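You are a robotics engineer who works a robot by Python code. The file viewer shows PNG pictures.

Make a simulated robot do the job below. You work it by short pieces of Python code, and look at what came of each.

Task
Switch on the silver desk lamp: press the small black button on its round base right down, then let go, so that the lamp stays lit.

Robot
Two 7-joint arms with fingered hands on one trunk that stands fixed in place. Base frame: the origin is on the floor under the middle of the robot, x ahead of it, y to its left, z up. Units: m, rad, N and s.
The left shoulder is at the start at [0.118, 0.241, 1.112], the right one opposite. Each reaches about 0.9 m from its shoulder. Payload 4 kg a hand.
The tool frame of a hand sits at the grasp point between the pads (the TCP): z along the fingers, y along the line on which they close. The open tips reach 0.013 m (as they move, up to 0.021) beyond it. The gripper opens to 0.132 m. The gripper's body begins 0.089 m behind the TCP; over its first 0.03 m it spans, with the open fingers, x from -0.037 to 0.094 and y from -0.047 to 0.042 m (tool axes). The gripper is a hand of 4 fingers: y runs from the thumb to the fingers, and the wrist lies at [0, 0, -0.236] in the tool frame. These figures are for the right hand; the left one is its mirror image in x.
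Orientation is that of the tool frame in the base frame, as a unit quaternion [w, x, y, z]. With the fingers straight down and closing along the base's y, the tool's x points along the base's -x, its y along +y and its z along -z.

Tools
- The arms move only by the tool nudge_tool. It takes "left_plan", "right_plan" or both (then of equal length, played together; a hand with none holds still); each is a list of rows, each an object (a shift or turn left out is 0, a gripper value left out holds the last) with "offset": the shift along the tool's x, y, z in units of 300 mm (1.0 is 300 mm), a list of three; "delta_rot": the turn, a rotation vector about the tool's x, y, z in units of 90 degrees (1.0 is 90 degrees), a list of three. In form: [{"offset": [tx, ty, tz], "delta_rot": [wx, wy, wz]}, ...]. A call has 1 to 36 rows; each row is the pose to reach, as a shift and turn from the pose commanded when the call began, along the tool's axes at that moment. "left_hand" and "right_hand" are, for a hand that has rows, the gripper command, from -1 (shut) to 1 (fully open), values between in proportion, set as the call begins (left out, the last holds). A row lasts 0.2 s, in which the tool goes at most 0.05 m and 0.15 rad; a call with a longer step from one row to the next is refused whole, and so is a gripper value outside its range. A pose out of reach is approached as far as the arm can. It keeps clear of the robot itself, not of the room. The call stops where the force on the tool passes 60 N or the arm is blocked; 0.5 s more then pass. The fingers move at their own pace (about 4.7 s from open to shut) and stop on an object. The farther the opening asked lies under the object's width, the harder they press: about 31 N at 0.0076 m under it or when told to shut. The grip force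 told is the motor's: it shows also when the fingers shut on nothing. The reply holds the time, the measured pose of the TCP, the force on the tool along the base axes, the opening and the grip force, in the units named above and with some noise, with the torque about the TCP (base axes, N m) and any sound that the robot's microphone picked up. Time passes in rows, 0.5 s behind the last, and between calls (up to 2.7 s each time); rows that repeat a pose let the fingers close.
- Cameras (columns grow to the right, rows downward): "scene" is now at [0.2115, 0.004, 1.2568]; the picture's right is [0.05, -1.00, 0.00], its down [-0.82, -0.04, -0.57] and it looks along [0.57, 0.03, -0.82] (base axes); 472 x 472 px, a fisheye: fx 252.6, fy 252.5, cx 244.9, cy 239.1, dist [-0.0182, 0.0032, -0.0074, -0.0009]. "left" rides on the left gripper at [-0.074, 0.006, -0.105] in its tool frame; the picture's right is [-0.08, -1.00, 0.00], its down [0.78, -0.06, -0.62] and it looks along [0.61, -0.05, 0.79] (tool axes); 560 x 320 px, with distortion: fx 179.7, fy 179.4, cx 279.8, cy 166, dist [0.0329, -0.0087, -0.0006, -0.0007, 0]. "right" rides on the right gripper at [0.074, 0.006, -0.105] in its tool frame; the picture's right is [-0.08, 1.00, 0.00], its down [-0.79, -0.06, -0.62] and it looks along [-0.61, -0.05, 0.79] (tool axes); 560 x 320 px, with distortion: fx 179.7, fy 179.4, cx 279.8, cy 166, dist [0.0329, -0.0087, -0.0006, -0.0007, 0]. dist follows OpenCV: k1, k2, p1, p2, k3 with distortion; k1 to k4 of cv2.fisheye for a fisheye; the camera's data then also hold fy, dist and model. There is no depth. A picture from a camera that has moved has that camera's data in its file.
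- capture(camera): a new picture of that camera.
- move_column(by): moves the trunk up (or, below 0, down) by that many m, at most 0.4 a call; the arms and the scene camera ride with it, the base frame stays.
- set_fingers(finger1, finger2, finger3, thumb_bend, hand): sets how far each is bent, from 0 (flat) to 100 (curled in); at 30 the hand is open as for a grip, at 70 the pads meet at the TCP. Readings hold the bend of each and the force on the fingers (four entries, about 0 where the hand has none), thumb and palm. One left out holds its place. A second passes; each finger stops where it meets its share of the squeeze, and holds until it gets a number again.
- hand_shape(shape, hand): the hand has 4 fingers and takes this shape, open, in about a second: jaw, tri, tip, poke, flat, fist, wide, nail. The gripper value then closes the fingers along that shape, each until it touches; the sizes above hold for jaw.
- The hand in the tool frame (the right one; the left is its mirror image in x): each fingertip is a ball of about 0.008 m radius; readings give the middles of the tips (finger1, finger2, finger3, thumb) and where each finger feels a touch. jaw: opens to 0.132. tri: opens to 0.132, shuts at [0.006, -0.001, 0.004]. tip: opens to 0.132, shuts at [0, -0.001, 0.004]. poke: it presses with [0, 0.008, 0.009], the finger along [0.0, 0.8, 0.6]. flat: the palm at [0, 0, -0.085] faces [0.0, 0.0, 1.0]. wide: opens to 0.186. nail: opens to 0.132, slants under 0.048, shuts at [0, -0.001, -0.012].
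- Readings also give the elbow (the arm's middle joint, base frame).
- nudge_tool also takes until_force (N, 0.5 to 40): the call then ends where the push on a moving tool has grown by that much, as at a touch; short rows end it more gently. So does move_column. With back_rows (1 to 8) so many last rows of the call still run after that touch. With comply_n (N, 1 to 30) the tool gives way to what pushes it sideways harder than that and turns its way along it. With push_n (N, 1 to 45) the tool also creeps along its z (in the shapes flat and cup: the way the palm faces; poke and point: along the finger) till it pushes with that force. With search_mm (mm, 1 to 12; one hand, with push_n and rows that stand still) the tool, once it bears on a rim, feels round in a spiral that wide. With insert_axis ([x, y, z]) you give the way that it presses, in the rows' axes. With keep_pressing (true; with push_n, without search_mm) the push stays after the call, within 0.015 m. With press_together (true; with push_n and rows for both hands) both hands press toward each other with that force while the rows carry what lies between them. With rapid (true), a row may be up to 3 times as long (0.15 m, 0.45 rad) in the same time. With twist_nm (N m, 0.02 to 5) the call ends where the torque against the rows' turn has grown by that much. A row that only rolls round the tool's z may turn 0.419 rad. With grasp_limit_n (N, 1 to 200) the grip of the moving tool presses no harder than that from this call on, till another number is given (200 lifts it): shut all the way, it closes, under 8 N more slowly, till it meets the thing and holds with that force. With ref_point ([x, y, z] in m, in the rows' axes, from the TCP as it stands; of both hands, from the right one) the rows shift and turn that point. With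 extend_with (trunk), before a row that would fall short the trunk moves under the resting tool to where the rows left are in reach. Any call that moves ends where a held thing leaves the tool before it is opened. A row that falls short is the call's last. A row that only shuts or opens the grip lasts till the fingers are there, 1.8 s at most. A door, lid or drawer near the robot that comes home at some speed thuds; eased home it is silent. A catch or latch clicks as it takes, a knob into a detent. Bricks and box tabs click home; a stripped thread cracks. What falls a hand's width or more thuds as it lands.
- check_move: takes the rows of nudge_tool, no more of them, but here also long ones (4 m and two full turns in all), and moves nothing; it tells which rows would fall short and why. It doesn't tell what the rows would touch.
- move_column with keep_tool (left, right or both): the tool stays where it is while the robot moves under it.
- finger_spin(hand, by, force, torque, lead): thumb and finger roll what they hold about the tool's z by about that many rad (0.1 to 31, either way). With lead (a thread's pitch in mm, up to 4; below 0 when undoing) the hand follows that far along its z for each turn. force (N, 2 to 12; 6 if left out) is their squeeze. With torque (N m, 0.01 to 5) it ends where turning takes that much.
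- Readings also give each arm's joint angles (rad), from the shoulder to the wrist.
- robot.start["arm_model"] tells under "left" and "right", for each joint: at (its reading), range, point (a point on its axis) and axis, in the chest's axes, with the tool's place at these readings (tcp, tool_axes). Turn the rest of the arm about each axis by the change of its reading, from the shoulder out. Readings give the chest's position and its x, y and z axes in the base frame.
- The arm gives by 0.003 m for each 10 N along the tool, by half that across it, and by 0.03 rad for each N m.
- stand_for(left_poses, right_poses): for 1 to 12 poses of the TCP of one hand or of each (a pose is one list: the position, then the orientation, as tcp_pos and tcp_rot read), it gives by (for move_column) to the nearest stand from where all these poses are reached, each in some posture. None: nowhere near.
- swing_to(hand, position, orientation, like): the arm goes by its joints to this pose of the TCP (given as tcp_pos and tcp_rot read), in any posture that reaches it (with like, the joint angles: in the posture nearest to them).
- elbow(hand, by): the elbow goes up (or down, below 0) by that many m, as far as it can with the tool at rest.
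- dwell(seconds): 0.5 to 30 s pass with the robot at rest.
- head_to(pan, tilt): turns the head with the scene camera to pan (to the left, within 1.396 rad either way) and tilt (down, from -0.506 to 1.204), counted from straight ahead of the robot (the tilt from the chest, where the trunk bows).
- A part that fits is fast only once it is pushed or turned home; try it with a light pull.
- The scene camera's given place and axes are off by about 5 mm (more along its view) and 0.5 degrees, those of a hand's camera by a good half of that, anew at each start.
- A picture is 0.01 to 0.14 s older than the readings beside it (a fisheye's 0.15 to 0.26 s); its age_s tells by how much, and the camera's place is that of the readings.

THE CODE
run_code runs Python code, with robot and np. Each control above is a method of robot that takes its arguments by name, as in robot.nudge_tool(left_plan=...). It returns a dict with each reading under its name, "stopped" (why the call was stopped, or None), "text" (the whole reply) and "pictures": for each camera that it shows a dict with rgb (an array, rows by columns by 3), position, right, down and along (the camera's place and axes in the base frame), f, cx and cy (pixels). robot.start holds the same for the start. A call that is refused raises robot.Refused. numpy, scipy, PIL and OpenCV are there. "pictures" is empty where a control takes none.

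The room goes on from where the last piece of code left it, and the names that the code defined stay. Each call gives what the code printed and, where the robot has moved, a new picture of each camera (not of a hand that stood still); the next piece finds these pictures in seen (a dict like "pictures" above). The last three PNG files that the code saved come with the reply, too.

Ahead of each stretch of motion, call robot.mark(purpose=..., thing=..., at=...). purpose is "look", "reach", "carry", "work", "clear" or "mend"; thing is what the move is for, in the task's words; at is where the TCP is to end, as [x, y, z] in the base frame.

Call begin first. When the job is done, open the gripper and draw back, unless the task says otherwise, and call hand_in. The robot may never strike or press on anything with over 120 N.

Request:
begin()

```text
The code runs in /workdir/runs/start0.
t: 0.0
left_tcp_pos: [0.5906, 0.1291, 1.0904]
left_tcp_rot: [0.0, 0.001, 1.0, 0.0]
left_contact_force: [0.3, 0.6, -0.2]
left_ft_torque: [0.0, 0.0, 0.02]
left_opening: 0.1319
left_grip_force: 0.0
left_shape: jaw
left_bend: [30.0, 30.0, 30.0, 30.0]
left_finger forces: [0.0, 0.0, 0.0, 0.0, 0.1, 0.1]
left_fingertips: [[-0.0236, 0.0741, 0.005], [-0.0003, 0.0741, 0.0055], [0.0235, 0.074, 0.0051], [-0.0001, -0.0762, 0.0039]]
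left_joint angles: [2.946, -0.023, 0.307, 1.468, -0.124, -1.225, 1.899]
left_elbow: [0.2965, 0.2233, 1.4039]
right_tcp_pos: [0.5108, -0.4117, 1.101]
right_tcp_rot: [0.0, 0.0, 1.0, 0.001]
right_contact_force: [-0.7, -0.2, 0.1]
right_ft_torque: [-0.02, 0.0, 0.01]
right_opening: 0.1318
right_grip_force: 0.0
right_shape: jaw
right_bend: [30.0, 30.0, 30.0, 30.0]
right_finger forces: [0.1, 0.0, 0.0, 0.0, 0.0, 0.0]
right_fingertips: [[0.0232, 0.0738, 0.0052], [0.0003, 0.0732, 0.0053], [-0.0227, 0.0735, 0.0055], [0.0008, -0.0747, 0.004]]
right_joint angles: [2.955, 1.045, 0.757, 1.689, 2.07, 1.731, 2.037]
right_elbow: [0.221, -0.528, 1.2712]
trunk travel left (down, up): [-0.128, 0.223]
chest position: [0.0998, 0.0, 1.1167]
chest axes: [[0.964, 0.0004, -0.2659], [-0.0004, 1.0, 0.0], [0.2659, 0.0001, 0.964]]
head pan, tilt: [0.052, 0.963]
at 0 s; pictures: scene, right, left
```

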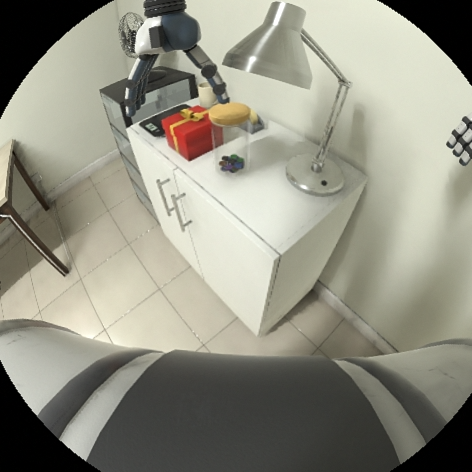

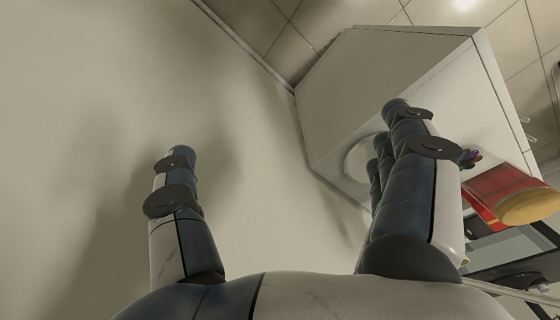

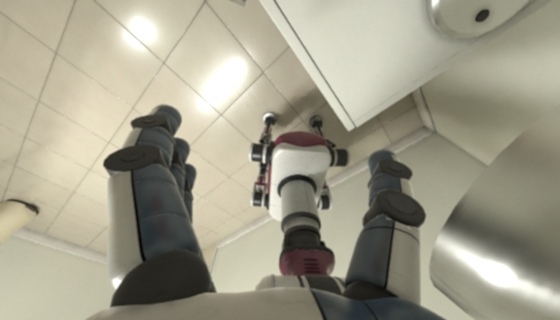

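```python
import cv2, numpy as np
from PIL import Image
P=robot.start['pictures']
for k,v in P.items():
    print(k,{a:b for a,b in v.items() if a!='rgb'})
def up(im,name,s=3,box=None):
    im=Image.fromarray(im)
    if box: im=im.crop(box)
    im.resize((im.width*s,im.height*s),Image.BICUBIC).save(name)
up(P['scene']['rgb'],'s.png',5,(190,0,400,260))
up(P['left']['rgb'],'l.png',3)
up(P['right']['rgb'],'r.png',3)
print(robot.start['arm_model'])
```

```text
scene {'position': array([0.2115, 0.004 , 1.2568]), 'right': array([ 0.0529, -0.9986,  0.    ]), 'down': array([-0.8197, -0.0434, -0.5711]), 'along': array([ 0.5703,  0.0302, -0.8209]), 'f': 252.6, 'cx': 244.9, 'cy': 239.1, 'fy': 252.5, 'dist': array([-0.0182,  0.0032, -0.0074, -0.0009]), 'model': 'fisheye', 'age_s': 0.247}
right {'position': array([ 0.4362, -0.4079,  1.2058]), 'right': array([7.67e-02, 9.97e-01, 4.00e-04]), 'down': array([ 0.7851, -0.0606,  0.6164]), 'along': array([ 0.6145, -0.047 , -0.7875]), 'f': 179.7, 'cx': 279.8, 'cy': 166.0, 'fy': 179.4, 'dist': array([ 0.0329, -0.0087, -0.0006, -0.0007,  0.    ]), 'model': 'radial', 'age_s': 0.051}
left {'position': array([0.6646, 0.1352, 1.1948]), 'right': array([ 7.820e-02, -9.969e-01, -2.000e-04]), 'down': array([-0.7843, -0.0617,  0.6173]), 'along': array([-0.6154, -0.0482, -0.7867]), 'f': 179.7, 'cx': 279.8, 'cy': 166.0, 'fy': 179.4, 'dist': array([ 0.0329, -0.0087, -0.0006, -0.0007,  0.    ]), 'model': 'radial', 'age_s': 0.038}
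{'left': {'at': [2.94681, -0.02251, 0.307, 1.46817, -0.12357, -1.22505, 1.89874], 'range': [[-1.15192, 2.96706], [-0.40143, 2.56563], [-2.56563, 2.56563], [0.03491, 2.51327], [-2.86234, 2.86234], [-2.00713, 2.00713], [-3.00197, 3.00197]], 'point': [[0.02, 0.1702, 0.0], [0.02, 0.2412, 0.0], [0.0399, 0.2389, 0.101], [0.1149, 0.2243, 0.3308], [0.214, 0.1938, 0.352], [0.4184, 0.1286, 0.3327], [0.433, 0.1286, 0.2796]], 'axis': [[0.0, -1.0, 0.0], [-0.9811, 0.0, 0.1936], [-0.1936, 0.0225, -0.9808], [0.3006, 0.953, -0.0375], [-0.9488, 0.3028, 0.0897], [-0.3103, -0.9468, -0.0854], [-0.2659, 0.0002, 0.964]], 'slides': [False, False, False, False, False, False, False], 'tcp': [0.4812, 0.1286, 0.1048], 'tool_axes': [[-0.964, -0.0004, -0.2659], [-0.0003, 1.0, -0.0002], [0.2659, -0.0002, -0.964]]}, 'right': {'at': [2.95502, 1.0458, 0.7573, 1.68913, 2.06926, 1.73102, 2.03715], 'range': [[-1.15192, 2.96706], [-0.40143, 2.56563], [-2.56563, 2.56563], [0.03491, 2.51327], [-2.86234, 2.86234], [-2.00713, 2.00713], [-3.00197, 3.00197]], 'point': [[0.02, -0.1702, 0.0], [0.02, -0.2412, 0.0], [0.0296, -0.3303, 0.0507], [0.077, -0.5277, 0.1827], [0.1646, -0.5076, 0.2385], [0.3386, -0.4119, 0.3221], [0.3532, -0.4119, 0.2691]], 'axis': [[0.0, -1.0, 0.0], [0.9826, 0.0, -0.1855], [0.093, -0.8653, 0.4926], [-0.5584, 0.3643, 0.7453], [0.8076, 0.4441, 0.388], [-0.4335, 0.8931, -0.1199], [0.2658, -0.0004, -0.964]], 'slides': [False, False, False, False, False, False, False], 'tcp': [0.4014, -0.412, 0.0943], 'tool_axes': [[-0.964, -0.0002, -0.2658], [-0.0001, 1.0, -0.0004], [0.2658, -0.0004, -0.964]]}}
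at 0 s; pictures: s.png, l.png, r.png
```

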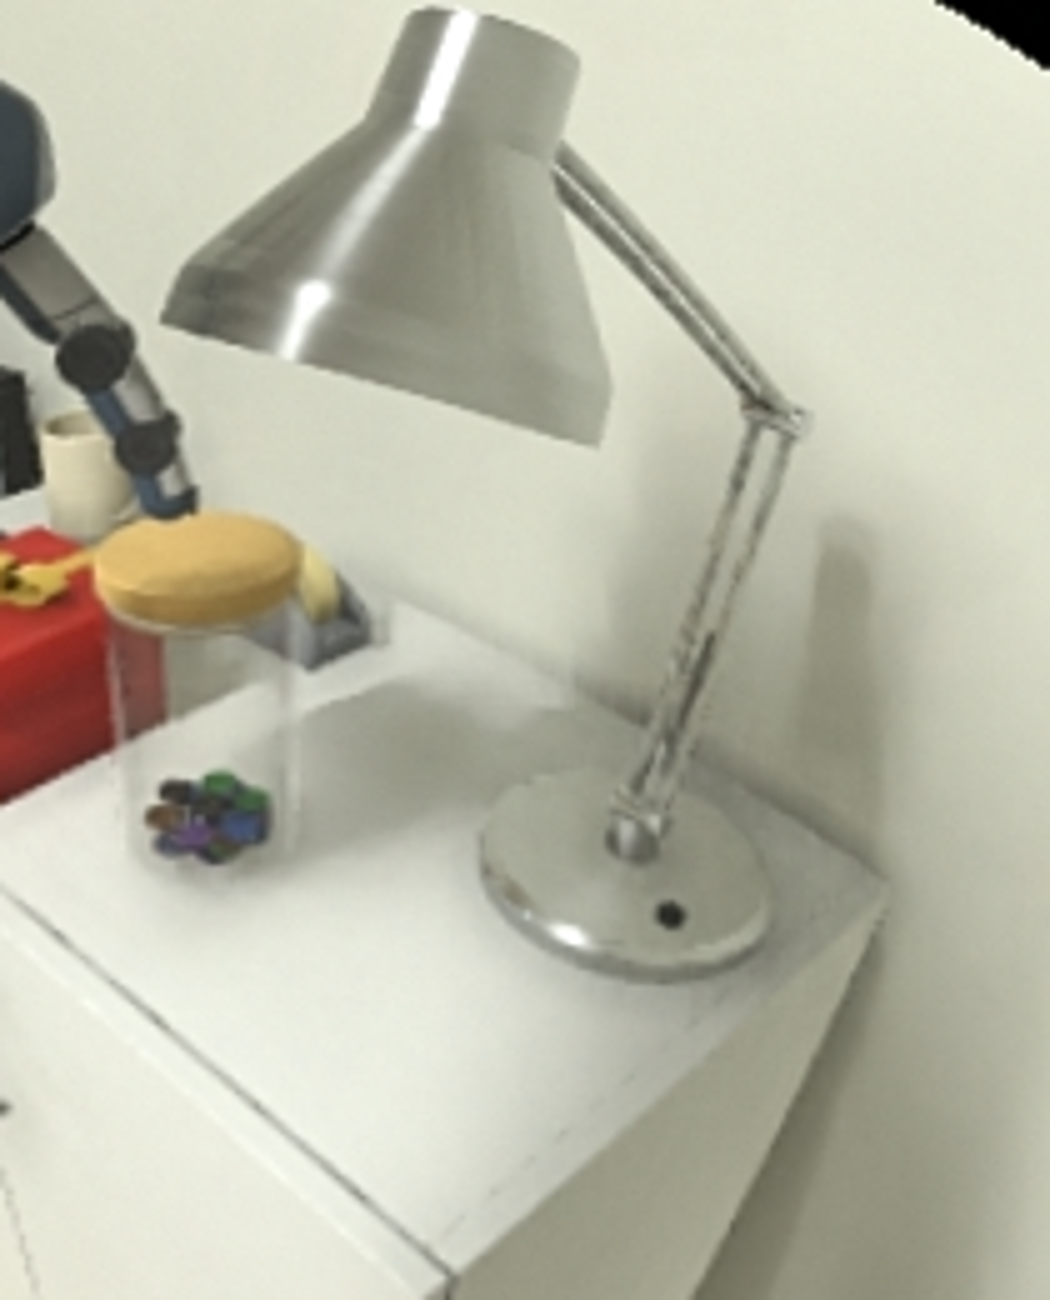

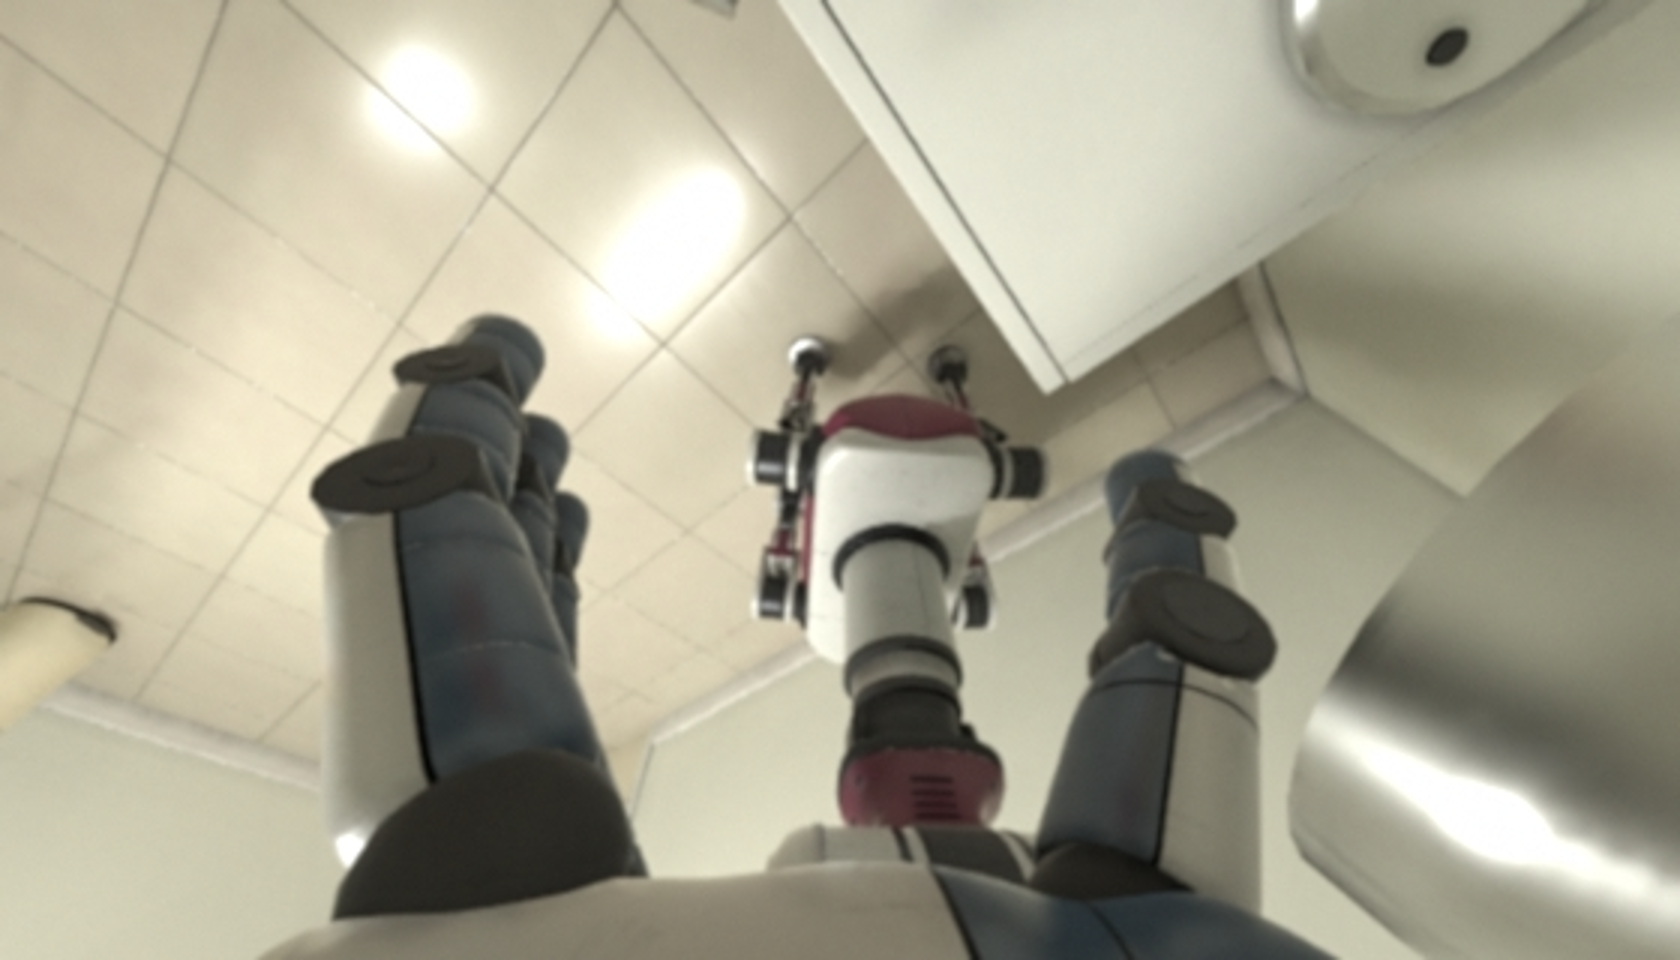

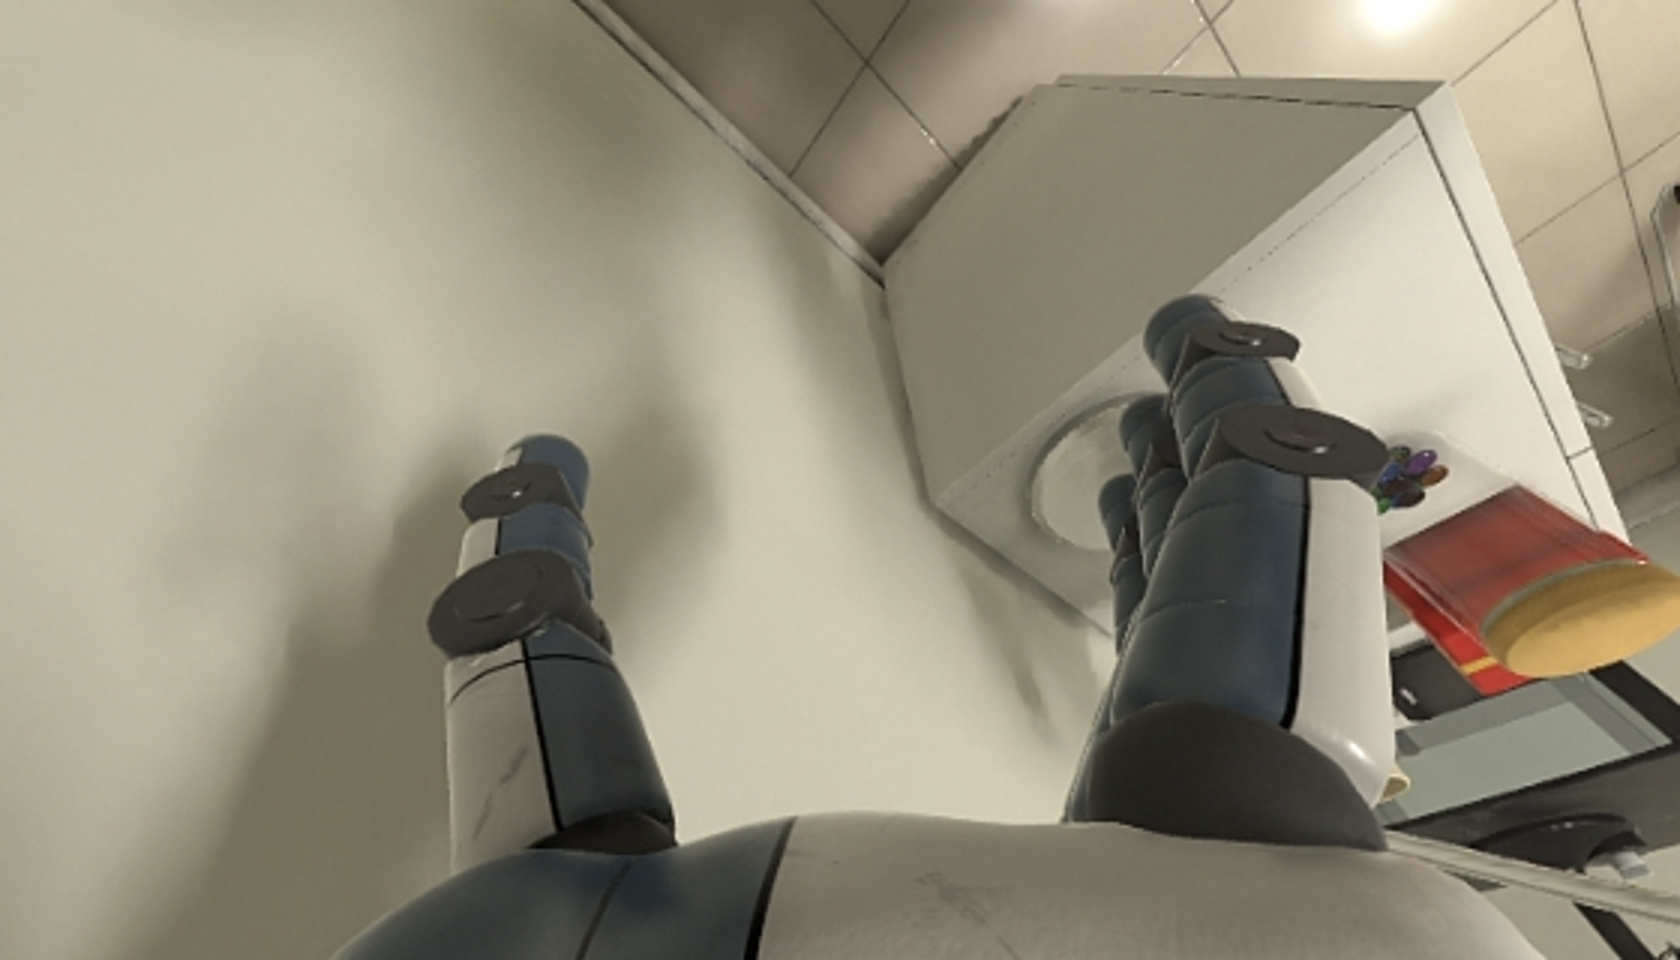

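```python
from scipy.spatial.transform import Rotation as Ro
def K(c): return np.array([[c['f'],0,c['cx']],[0,c['fy'],c['cy']],[0,0,1.]])
def Rc(c): return np.array([c['right'],c['down'],c['along']]).T
def ray(c,u,v):
    p=np.array([[[u,v]]],float)
    if c['model']=='fisheye': n=cv2.fisheye.undistortPoints(p,K(c),np.array(c['dist'],float))[0,0]
    else: n=cv2.undistortPointsIter(p,K(c),np.array(c['dist'],float),None,None,(3,100,1e-9))[0,0]
    d=Rc(c)@np.array([n[0],n[1],1]); return np.array(c['position']),d/np.linalg.norm(d)
def proj(c,X):
    X=np.atleast_2d(np.array(X,float)); Y=(X-c['position'])@Rc(c)
    if c['model']=='fisheye': return cv2.fisheye.projectPoints(Y[None],np.zeros(3),np.zeros(3),K(c),np.array(c['dist'],float))[0][0]
    return cv2.projectPoints(Y,np.zeros(3),np.zeros(3),K(c),np.array(c['dist'],float))[0][:,0]
def tri(rs):
    A=np.zeros((3,3));b=np.zeros(3)
    for o,d in rs:
        M=np.eye(3)-np.outer(d,d);A+=M;b+=M@o
    X=np.linalg.solve(A,b)
    return X.round(4),[round(float(np.linalg.norm(np.cross(X-o,d))),4) for o,d in rs]
def onz(c,u,v,z):
    o,d=ray(c,u,v); return (o+d*(z-o[2])/d[2]).round(4)
S,L,R=P['scene'],P['left'],P['right']
s=lambda u,v:(190+(u+.5)/5-.5,(v+.5)/5-.5)
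t=lambda u,v:((u+.5)/3-.5,(v+.5)/3-.5)
print('button',tri([ray(S,*s(670,914)),ray(L,*t(1446,46))]))
print('corner front',tri([ray(S,*s(453,1277)),ray(L,*t(1068,381)),ray(R,*t(1414,109))]))
print('corner back',tri([ray(S,*s(888,881)),ray(R,*t(932,500))]))
print('lid',tri([ray(S,*s(198,555)),ray(R,*t(1590,622))]))
```

```text
button (array([ 0.6961, -0.1734,  0.8305]), [0.0016, 0.0016])
corner front (array([ 0.4877, -0.0595,  0.7975]), [0.0056, 0.0008, 0.0052])
corner back (array([ 0.7723, -0.3406,  0.7993]), [0.0091, 0.0091])
lid (array([0.7706, 0.0699, 0.9742]), [0.0096, 0.0096])
at 0 s; pictures: none, as the robot has not moved
```

```python
for n,p in dict(post=(632,852),baseL=(480,850),baseR=(772,900),baseF=(640,966),baseB=(590,768),btn=(670,914)).items(): print(n,onz(S,*s(*p),0.825))
for n,p in dict(cf=(453,1277),cb=(888,881),back2=(400,595),front2=(5,890)).items(): print(n,onz(S,*s(*p),0.80))
for p in [(600,0),(880,290)]: print('wall floor',onz(R,*t(*p),0.0))
for p in [(1300,395),(1000,560),(650,745)]: print('wall floor L',onz(L,*t(*p),0.08))
for n,p in dict(elbow=(778,418),top=(560,165),shadeL=(162,320),shadeR=(600,445),shadeTop=(490,30),pivot=(640,812)).items():
    o,d=ray(S,*s(*p)); print(n,d.round(3),[ (o+d*k).round(3).tolist() for k in (0.35,0.4,0.45,0.5,0.55,0.6,0.65,0.7)])
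for n,p in dict(sh1=(1290,810),sh2=(1460,500),sh3=(1430,958),sh4=(1680,320)).items():
    o,d=ray(L,*t(*p)); print(n,d.round(3),[ (o+d*k).round(3).tolist() for k in (0.1,0.15,0.2,0.25)])
for n,p in dict(arm1=(1390,840),arm2=(1680,915)).items():
    o,d=ray(R,*t(*p)); print(n,d.round(3),[ (o+d*k).round(3).tolist() for k in (0.3,0.35,0.4,0.45)])
up(S['rgb'],'s.png',3)
```

```text
post [ 0.7539 -0.1637  0.825 ]
baseL [ 0.7453 -0.0776  0.825 ]
baseR [ 0.7239 -0.2403  0.825 ]
baseF [ 0.6623 -0.1545  0.825 ]
baseB [ 0.8323 -0.1499  0.825 ]
btn [ 0.704  -0.1773  0.825 ]
cf [ 0.4917 -0.0564  0.8   ]
cb [ 0.7849 -0.3411  0.8   ]
back2 [ 1.0879 -0.0431  0.8   ]
front2 [0.7287 0.1824 0.8   ]
wall floor [ 0.3215 -0.789   0.    ]
wall floor [ 0.8088 -0.3499  0.    ]
wall floor L [ 0.1694 -0.9398  0.08  ]
wall floor L [-0.3943 -0.4084  0.08  ]
wall floor L [-1.5292  0.7339  0.08  ]
elbow [ 0.906 -0.318 -0.281] [[0.528, -0.107, 1.159], [0.574, -0.123, 1.145], [0.619, -0.139, 1.13], [0.664, -0.155, 1.116], [0.71, -0.171, 1.102], [0.755, -0.187, 1.088], [0.8, -0.203, 1.074], [0.845, -0.219, 1.06]]
top [ 0.982 -0.149 -0.117] [[0.555, -0.048, 1.216], [0.604, -0.056, 1.21], [0.653, -0.063, 1.204], [0.702, -0.071, 1.198], [0.752, -0.078, 1.192], [0.801, -0.085, 1.186], [0.85, -0.093, 1.181], [0.899, -0.1, 1.175]]
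shadeL [ 0.957  0.135 -0.256] [[0.547, 0.051, 1.167], [0.594, 0.058, 1.154], [0.642, 0.065, 1.142], [0.69, 0.071, 1.129], [0.738, 0.078, 1.116], [0.786, 0.085, 1.103], [0.834, 0.092, 1.091], [0.882, 0.098, 1.078]]
shadeR [ 0.923 -0.192 -0.332] [[0.535, -0.063, 1.14], [0.581, -0.073, 1.124], [0.627, -0.082, 1.107], [0.673, -0.092, 1.091], [0.719, -0.101, 1.074], [0.766, -0.111, 1.057], [0.812, -0.121, 1.041], [0.858, -0.13, 1.024]]
shadeTop [ 0.995 -0.095 -0.011] [[0.56, -0.029, 1.253], [0.61, -0.034, 1.252], [0.659, -0.039, 1.252], [0.709, -0.043, 1.251], [0.759, -0.048, 1.251], [0.809, -0.053, 1.25], [0.859, -0.058, 1.25], [0.908, -0.062, 1.249]]
pivot [ 0.779 -0.239 -0.579] [[0.484, -0.08, 1.054], [0.523, -0.092, 1.025], [0.562, -0.104, 0.996], [0.601, -0.116, 0.967], [0.64, -0.128, 0.938], [0.679, -0.14, 0.909], [0.718, -0.152, 0.88], [0.757, -0.164, 0.851]]
sh1 [-0.706 -0.636 -0.31 ] [[0.594, 0.072, 1.164], [0.559, 0.04, 1.148], [0.523, 0.008, 1.133], [0.488, -0.024, 1.117]]
sh2 [-0.353 -0.776 -0.523] [[0.629, 0.058, 1.143], [0.612, 0.019, 1.116], [0.594, -0.02, 1.09], [0.576, -0.059, 1.064]]
sh3 [-0.704 -0.691 -0.163] [[0.594, 0.066, 1.178], [0.559, 0.032, 1.17], [0.524, -0.003, 1.162], [0.489, -0.038, 1.154]]
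sh4 [-0.132 -0.835 -0.534] [[0.651, 0.052, 1.141], [0.645, 0.01, 1.115], [0.638, -0.032, 1.088], [0.632, -0.074, 1.061]]
arm1 [ 0.764  0.589 -0.264] [[0.665, -0.231, 1.127], [0.704, -0.202, 1.113], [0.742, -0.172, 1.1], [0.78, -0.143, 1.087]]
arm2 [ 0.671  0.724 -0.161] [[0.638, -0.191, 1.158], [0.671, -0.155, 1.15], [0.705, -0.118, 1.142], [0.738, -0.082, 1.133]]
at 0 s; pictures: s.png
```

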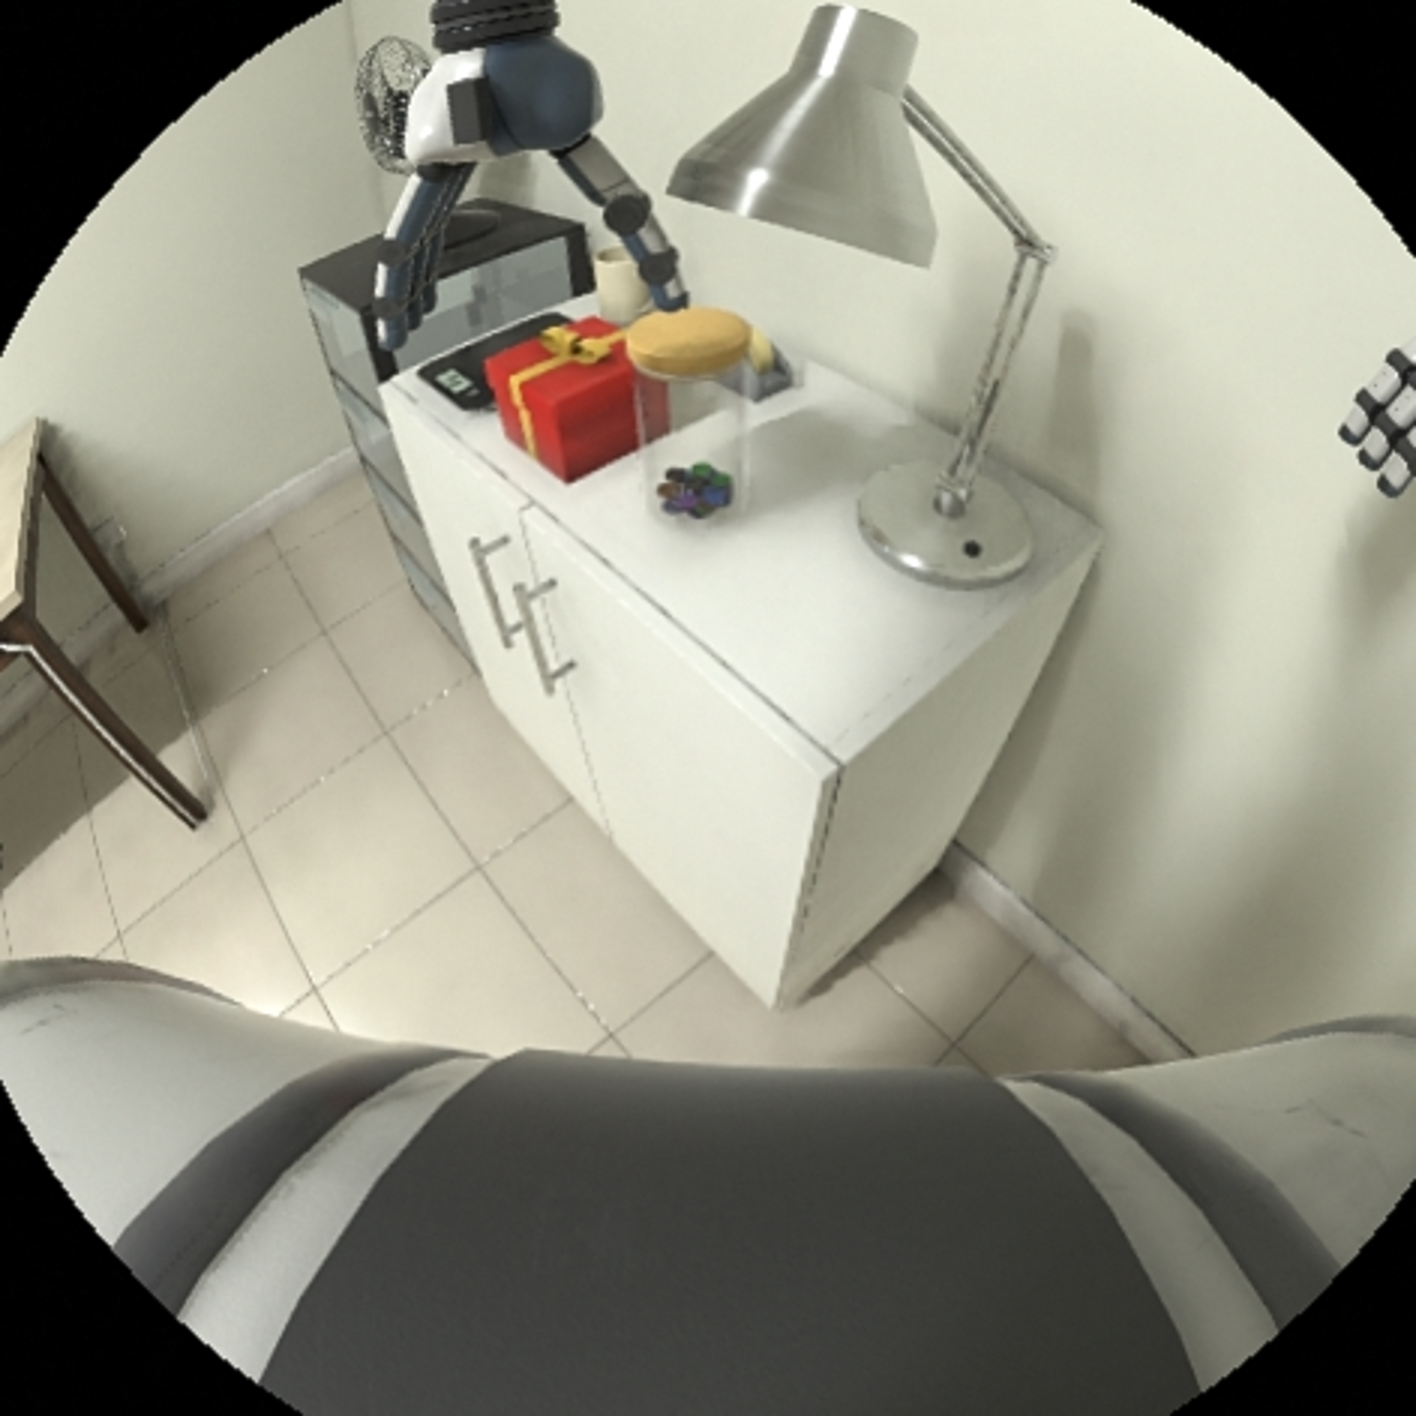

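```python
B=np.array([0.696,-0.1734,0.8305])
robot.mark(purpose='reach',thing='small black button on the lamp base',at=[0.69,-0.175,0.88])
r=robot.hand_shape(shape='poke',hand='right')
print(r['text'])
```

```text
t: 1.6
left_tcp_pos: [0.5906, 0.1291, 1.0904]
left_tcp_rot: [0.0, 0.001, 1.0, 0.0]
left_contact_force: [-0.6, -0.5, -0.5]
left_ft_torque: [0.0, -0.01, 0.01]
left_opening: 0.1319
left_grip_force: 0.1
left_shape: jaw
left_bend: [30.0, 30.0, 30.0, 30.0]
left_finger forces: [0.0, 0.0, 0.0, 0.1, 0.1, 0.0]
left_fingertips: [[-0.0236, 0.0741, 0.005], [-0.0003, 0.0741, 0.0055], [0.0235, 0.074, 0.0051], [-0.0001, -0.0762, 0.0039]]
left_joint angles: [2.948, -0.023, 0.307, 1.47, -0.124, -1.225, 1.899]
left_elbow: [0.2965, 0.2233, 1.4039]
right_tcp_pos: [0.5107, -0.4119, 1.1011]
right_tcp_rot: [0.0, 0.0, 1.0, 0.001]
right_contact_force: [0.4, 0.1, 1.0]
right_ft_torque: [-0.02, 0.05, 0.0]
right_opening: 0.0003
right_grip_force: 0.0
right_shape: poke
right_bend: [81.0, 77.0, 81.0, 88.0]
right_finger forces: [0.1, 0.0, 0.0, 0.0, 0.0, 0.0]
right_fingertips: [[0.0226, 0.009, -0.0314], [-0.0005, 0.0131, -0.028], [-0.0234, 0.0085, -0.0309], [0.0, 0.0011, 0.0029]]
right_joint angles: [2.955, 1.045, 0.757, 1.689, 2.07, 1.731, 2.037]
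right_elbow: [0.221, -0.528, 1.2712]
trunk travel left (down, up): [-0.128, 0.223]
chest position: [0.0998, 0.0, 1.1167]
chest axes: [[0.964, 0.0, -0.2659], [0.0, 1.0, 0.0], [0.2659, 0.0, 0.964]]
head pan, tilt: [0.052, 0.963]
at 2 s; pictures: scene, right
```

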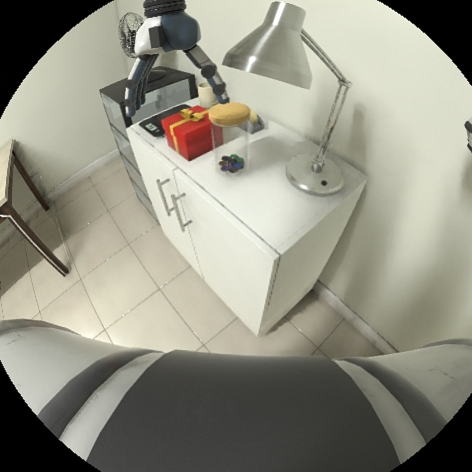

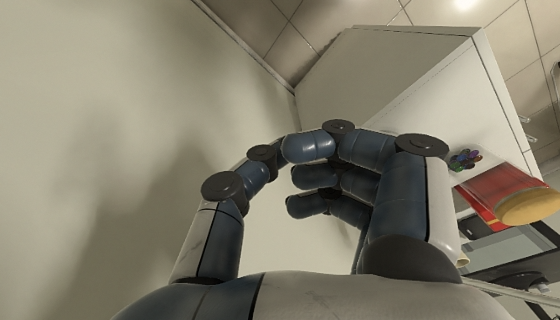

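```python
R1=seen['right']; up(R1['rgb'],'r.png',5,(150,80,480,320))
def rot(q): return Ro.from_quat([q[1],q[2],q[3],q[0]])
def quat(M):
    q=M.as_quat(); return [float(q[3]),float(q[0]),float(q[1]),float(q[2])]
p0=np.array(r['right_tcp_pos']);R0=rot(r['right_tcp_rot'])
for f in r['right_fingertips']: print(proj(R1,p0+R0.apply(f)))
def ontoolx(u,v,x):
    o,d=ray(R1,u,v);o=R0.inv().apply(o-p0);d=R0.inv().apply(d);return (o+d*(x-o[0])/d[0]).round(4)
print('f1 dip',ontoolx(338,125,0.033),'pip',ontoolx(422,145,0.035))
print('th dip',ontoolx(261,153,0.010),'pip',ontoolx(222,185,0.012))
```

```text
[[298.23212732 156.80386088]]
[[305.27034452 184.95607311]]
[[298.38426562 213.53505537]]
[[284.03490598 155.68229044]]
f1 dip [ 0.033   0.0298 -0.0207] pip [ 0.035   0.0539 -0.0463]
th dip [ 0.01   -0.0136 -0.0068] pip [ 0.012  -0.0309 -0.0374]
at 2 s; pictures: r.png
```

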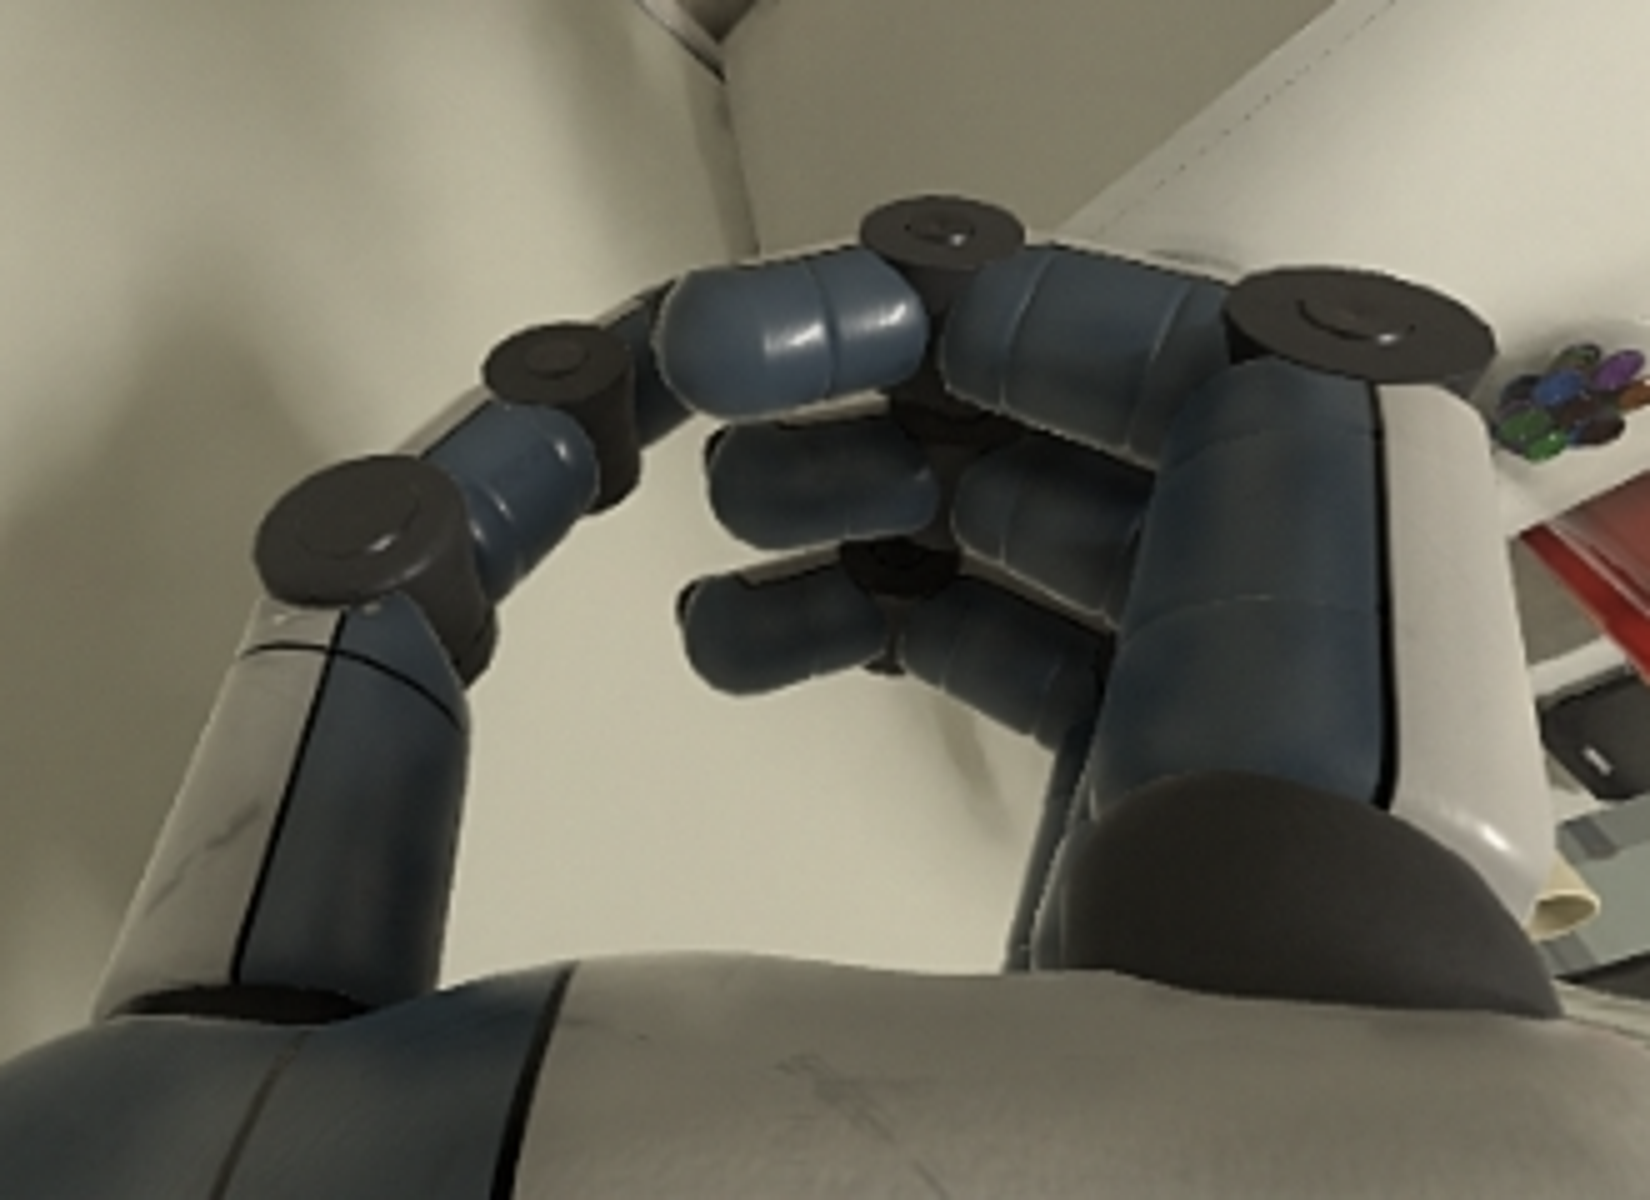

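```python
from scipy.spatial.transform import Slerp
from scipy.optimize import least_squares
tip=np.array([0,0.0011,0.0029])
def ori(yaw,lean,az):
    h=np.array([np.cos(np.radians(az)),np.sin(np.radians(az)),0])
    return Ro.from_rotvec(np.cross([0,0,1],h)*np.radians(lean))*Ro.from_euler('z',yaw,degrees=True)*rot([0,0,1,0])
sph=[((x,0.031,-0.021),.011) for x in(-.023,0,.023)]+[((x,0.055,-0.046),.013) for x in(-.023,0,.023)]+[((0,-.031,-.037),.013)]
sph+=[((x,y,-0.11),.025) for x in(-.02,.02) for y in(-.025,.025)]+[((.074,0,-.11),.025)]+[((0,0,z),.045) for z in(-.15,-.19,-.236)]+[((0,0,-.29),.06)]
def seg(p,a,b):
    a=np.array(a);b=np.array(b);k=np.clip((p-a)@(b-a)/((b-a)@(b-a)),0,1);return np.linalg.norm(p-a-k*(b-a))
def clear(p,M):
    o={'base':9,'arm':9,'shade':9,'wall':9}
    for c,rad in sph:
        q=p+M.apply(c)
        dr=max(0,np.linalg.norm(q[:2]-[.745,-.16])-.085)
        o['base']=min(o['base'],np.hypot(dr,max(0,q[2]-.827))-rad)
        o['arm']=min(o['arm'],seg(q,(.745,-.16,.82),(.745,-.16,.86))-rad-.018,seg(q,(.745,-.16,.86),(.8,-.203,1.074))-rad-.015,seg(q,(.8,-.203,1.074),(.63,-.06,1.207))-rad-.015)
        o['shade']=min(o['shade'],seg(q,(.58,-.008,1.14),(.61,-.03,1.22))-rad-.075)
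        o['wall']=min(o['wall'],(q[:2]-[.78,-.34])@[-.69,.72]-rad)
    return {k:round(float(v),3) for k,v in o.items()}
def rows(p0,M0,poses):
    return [{'offset':(M0.inv().apply(p-p0)/0.3).tolist(),'delta_rot':((M0.inv()*M).as_rotvec()/(np.pi/2)).tolist()} for p,M in poses]
AM=robot.start['arm_model']['right']
def fk(q,rd):
    Rm=Ro.identity();T=np.zeros(3);pts=[]
    for i in range(7):
        a=np.array(AM['axis'][i]);c=np.array(AM['point'][i]);pts.append(Rm.apply(c)+T)
        Ri=Ro.from_rotvec(a*(q[i]-AM['at'][i]));T=T+Rm.apply(c-Ri.apply(c));Rm=Rm*Ri
    C=Ro.from_matrix(np.array(rd['chest axes']).T);cp=np.array(rd['chest position'])
    return cp+C.apply(Rm.apply(AM['tcp'])+T),C*Rm*Ro.from_matrix(np.array(AM['tool_axes']).T),cp+C.apply(np.array(pts))
q0=np.array(r['right_joint angles']);print(fk(q0,r)[0],quat(fk(q0,r)[1]))
def ik(p,M,q0):
    f=lambda q:np.r_[(fk(q,r)[0]-p)*100,(fk(q,r)[1]*M.inv()).as_rotvec()*30,(q-q0)*.1]
    lo,hi=np.array(AM['range']).T
    s_=least_squares(f,np.clip(q0,lo+1e-3,hi-1e-3),bounds=(lo,hi));return s_.x
for yaw,lean,az in [(0,25,205),(30,25,205),(60,25,200),(75,25,195),(90,25,195),(90,22,200),(90,30,190)]:
    M=ori(yaw,lean,az);p=B+[0,0,.005]-M.apply(tip)
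    q=ik(p,M,q0)
    print(yaw,lean,az,M.inv().apply([0,0,-1]).round(2),clear(p,M),q.round(2),fk(q,r)[2][3].round(2))
    print('   ',robot.check_move(right_plan=rows(p0,R0,[(p+[0,0,.06],M),(p,M)]))['text'])
```

```text
[ 0.51180606 -0.41179174  1.1009159 ] [-0.0003196548559553578, -0.00028671021509174414, 0.9999998815518847, -0.00022915986183682702]
0 25 205 [ 0.38 -0.18  0.91] {'base': 0.016, 'arm': 0.012, 'shade': 0.086, 'wall': 0.136} [2.18 0.61 0.89 1.66 1.55 0.71 2.64] [ 0.4  -0.42  1.19]
    every row is in reach
right fingertips at the last pose, as now bent (base frame): [[0.662, -0.171, 0.859], [0.684, -0.168, 0.865], [0.704, -0.173, 0.876], [0.696, -0.174, 0.835]]
30 25 205 [0.42 0.04 0.91] {'base': 0.009, 'arm': 0.029, 'shade': 0.086, 'wall': 0.139} [2.19 0.61 0.89 1.66 1.55 0.71 2.12] [ 0.4  -0.42  1.19]
    every row is in reach
right fingertips at the last pose, as now bent (base frame): [[0.662, -0.184, 0.856], [0.679, -0.169, 0.862], [0.697, -0.163, 0.875], [0.696, -0.174, 0.835]]
60 25 200 [0.32 0.27 0.91] {'base': 0.007, 'arm': 0.026, 'shade': 0.076, 'wall': 0.142} [2.2  0.59 0.87 1.67 1.51 0.72 1.65] [ 0.41 -0.41  1.2 ]
    every row is in reach
right fingertips at the last pose, as now bent (base frame): [[0.667, -0.194, 0.857], [0.675, -0.172, 0.859], [0.686, -0.155, 0.871], [0.696, -0.174, 0.835]]
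75 25 195 [0.21 0.37 0.91] {'base': 0.006, 'arm': 0.02, 'shade': 0.066, 'wall': 0.135} [2.21 0.57 0.86 1.68 1.47 0.74 1.44] [ 0.41 -0.41  1.2 ]
    every row is in reach
right fingertips at the last pose, as now bent (base frame): [[0.671, -0.198, 0.858], [0.674, -0.174, 0.858], [0.68, -0.154, 0.868], [0.697, -0.174, 0.835]]
90 25 195 [0.11 0.41 0.91] {'base': 0.007, 'arm': 0.016, 'shade': 0.066, 'wall': 0.121} [2.21 0.56 0.85 1.68 1.47 0.73 1.18] [ 0.41 -0.4   1.2 ]
    every row is in reach
right fingertips at the last pose, as now bent (base frame): [[0.676, -0.2, 0.86], [0.673, -0.177, 0.858], [0.675, -0.155, 0.865], [0.697, -0.174, 0.835]]
90 22 200 [0.13 0.35 0.93] {'base': 0.008, 'arm': 0.013, 'shade': 0.069, 'wall': 0.115} [2.19 0.57 0.89 1.63 1.6  0.77 1.05] [ 0.41 -0.41  1.2 ]
    every row is in reach
right fingertips at the last pose, as now bent (base frame): [[0.678, -0.201, 0.861], [0.675, -0.178, 0.859], [0.677, -0.155, 0.867], [0.697, -0.174, 0.835]]
90 30 190 [0.09 0.49 0.87] {'base': 0.004, 'arm': 0.02, 'shade': 0.064, 'wall': 0.129} [2.23 0.56 0.81 1.76 1.25 0.71 1.39] [ 0.41 -0.4   1.21]
    every row is in reach
right fingertips at the last pose, as now bent (base frame): [[0.673, -0.2, 0.859], [0.671, -0.176, 0.855], [0.672, -0.154, 0.863], [0.697, -0.174, 0.835]]
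at 2 s; pictures: scene
```

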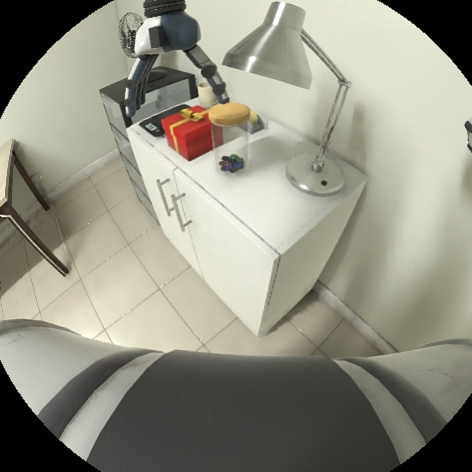

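```python
M=ori(35,23,207)
pre=B+np.array([-0.012,-0.006,0.062])-M.apply(tip)
N=13
sl=Slerp([0,1],Ro.concatenate([R0,M]))
poses=[]
for i in range(1,N+1):
    u=i/N;k=u*u*(3-2*u)
    poses.append((p0+(pre-p0)*k,sl(min(1,k*1.15))))
print([min(clear(*a).values()) for a in poses])
robot.mark(purpose='reach',thing='small black button on the lamp base',at=pre.tolist())
r=robot.nudge_tool(right_plan=rows(p0,R0,poses))
print(r['text'],pre,quat(M))
```

```text
[0.076, 0.081, 0.087, 0.093, 0.101, 0.108, 0.116, 0.123, 0.104, 0.086, 0.07, 0.061, 0.056]
t: 4.6
left_tcp_pos: [0.5907, 0.129, 1.0903]
left_tcp_rot: [0.0, 0.001, 1.0, 0.0]
left_contact_force: [1.3, 0.3, -0.4]
left_ft_torque: [-0.01, -0.01, 0.01]
left_opening: 0.1319
left_grip_force: 0.1
left_shape: jaw
left_bend: [30.0, 30.0, 30.0, 30.0]
left_finger forces: [0.0, 0.1, 0.1, 0.1, 0.1, 0.0]
left_fingertips: [[-0.0236, 0.0741, 0.005], [-0.0003, 0.0741, 0.0055], [0.0235, 0.074, 0.0051], [-0.0001, -0.0762, 0.0039]]
left_joint angles: [2.948, -0.023, 0.307, 1.47, -0.124, -1.225, 1.899]
left_elbow: [0.2965, 0.2233, 1.4039]
right_tcp_pos: [0.6855, -0.1814, 0.8954]
right_tcp_rot: [0.194, -0.296, 0.935, 0.032]
right_contact_force: [-0.3, -0.3, 0.3]
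right_ft_torque: [0.0, 0.0, -0.03]
right_opening: 0.0003
right_grip_force: 0.0
right_shape: poke
right_bend: [81.0, 80.0, 81.0, 34.0]
right_finger forces: [0.0, 0.0, 0.0, 0.0, 0.0, 0.0]
right_fingertips: [[0.0227, 0.0118, -0.0332], [0.0001, 0.0107, -0.0336], [-0.0227, 0.0109, -0.0333], [0.0004, 0.0008, 0.0042]]
right_joint angles: [2.239, 0.675, 1.004, 1.686, 1.66, 0.883, 1.929]
right_elbow: [0.3878, -0.4347, 1.2067]
right joints allow a turn about the tool's z of: [1.047, -4.887]
trunk travel left (down, up): [-0.128, 0.223]
chest position: [0.1, 0.0001, 1.1165]
chest axes: [[0.9639, 0.0, -0.2664], [0.0, 1.0, -0.0001], [0.2664, 0.0001, 0.9639]]
head pan, tilt: [0.052, 0.963] [ 0.68361047 -0.18082102  0.89522928] [0.19663372312390062, -0.29466904175699526, 0.9345708012538345, 0.03290520026094699]
at 5 s; pictures: scene, right
```

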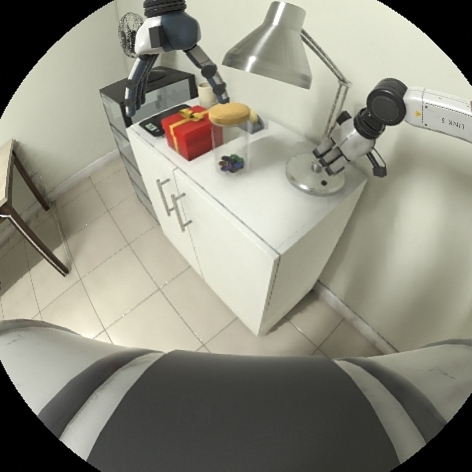

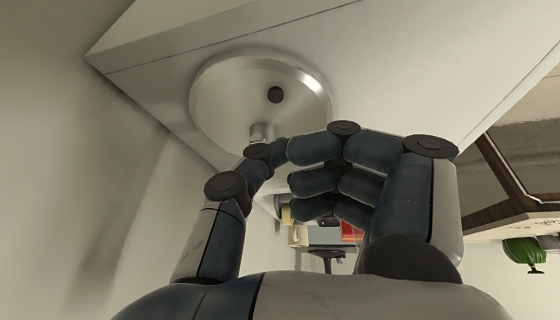

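```python
R2=seen['right'];S2=seen['scene']
print(proj(R2,B))
def blob(c,u,v,w):
    g=c['rgb'].astype(float).mean(2);u=int(round(u));v=int(round(v))
    a=g[max(0,v-w):v+w+1,u-w:u+w+1];th=(np.median(a)+a.min())/2
    m=a<th;ys,xs=np.nonzero(m);return xs.mean()+u-w,ys.mean()+max(0,v-w),m.sum()
bR=blob(R2,275,95,14);bS=blob(S,323.6,182.4,6);bL=blob(L,482,15,12);bS2=blob(S2,323.6,182.4,6)
print(bR,bS,bS2,bL)
rr,rs,rl=ray(R2,*bR[:2]),ray(S,*bS[:2]),ray(L,*bL[:2])
print(tri([rr,rs]),tri([rr,rl]),tri([rs,rl]),tri([rr,rs,rl]),rr)
up(R2['rgb'],'r.png',8,(180,30,350,180));up(S2['rgb'],'s.png',8,(270,90,410,220))
```

```text
[[284.12862341 107.3824562 ]]
(np.float64(275.1711711711712), np.float64(94.22972972972973), np.int64(222)) (np.float64(323.8095238095238), np.float64(182.85714285714286), np.int64(21)) (np.float64(323.5), np.float64(182.5), np.int64(24)) (np.float64(481.7642276422764), np.float64(15.292682926829269), np.int64(123))
(array([ 0.7019, -0.1806,  0.8189]), [0.0052, 0.0052]) (array([ 0.6966, -0.183 ,  0.8174]), [0.0003, 0.0003]) (array([ 0.6958, -0.1744,  0.8294]), [0.0014, 0.0014]) (array([ 0.698 , -0.1803,  0.8217]), [0.0049, 0.006, 0.0022]) (array([ 0.5906, -0.2361,  0.963 ]), array([ 0.56621174,  0.28182592, -0.77458274]))
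at 5 s; pictures: r.png, s.png
```

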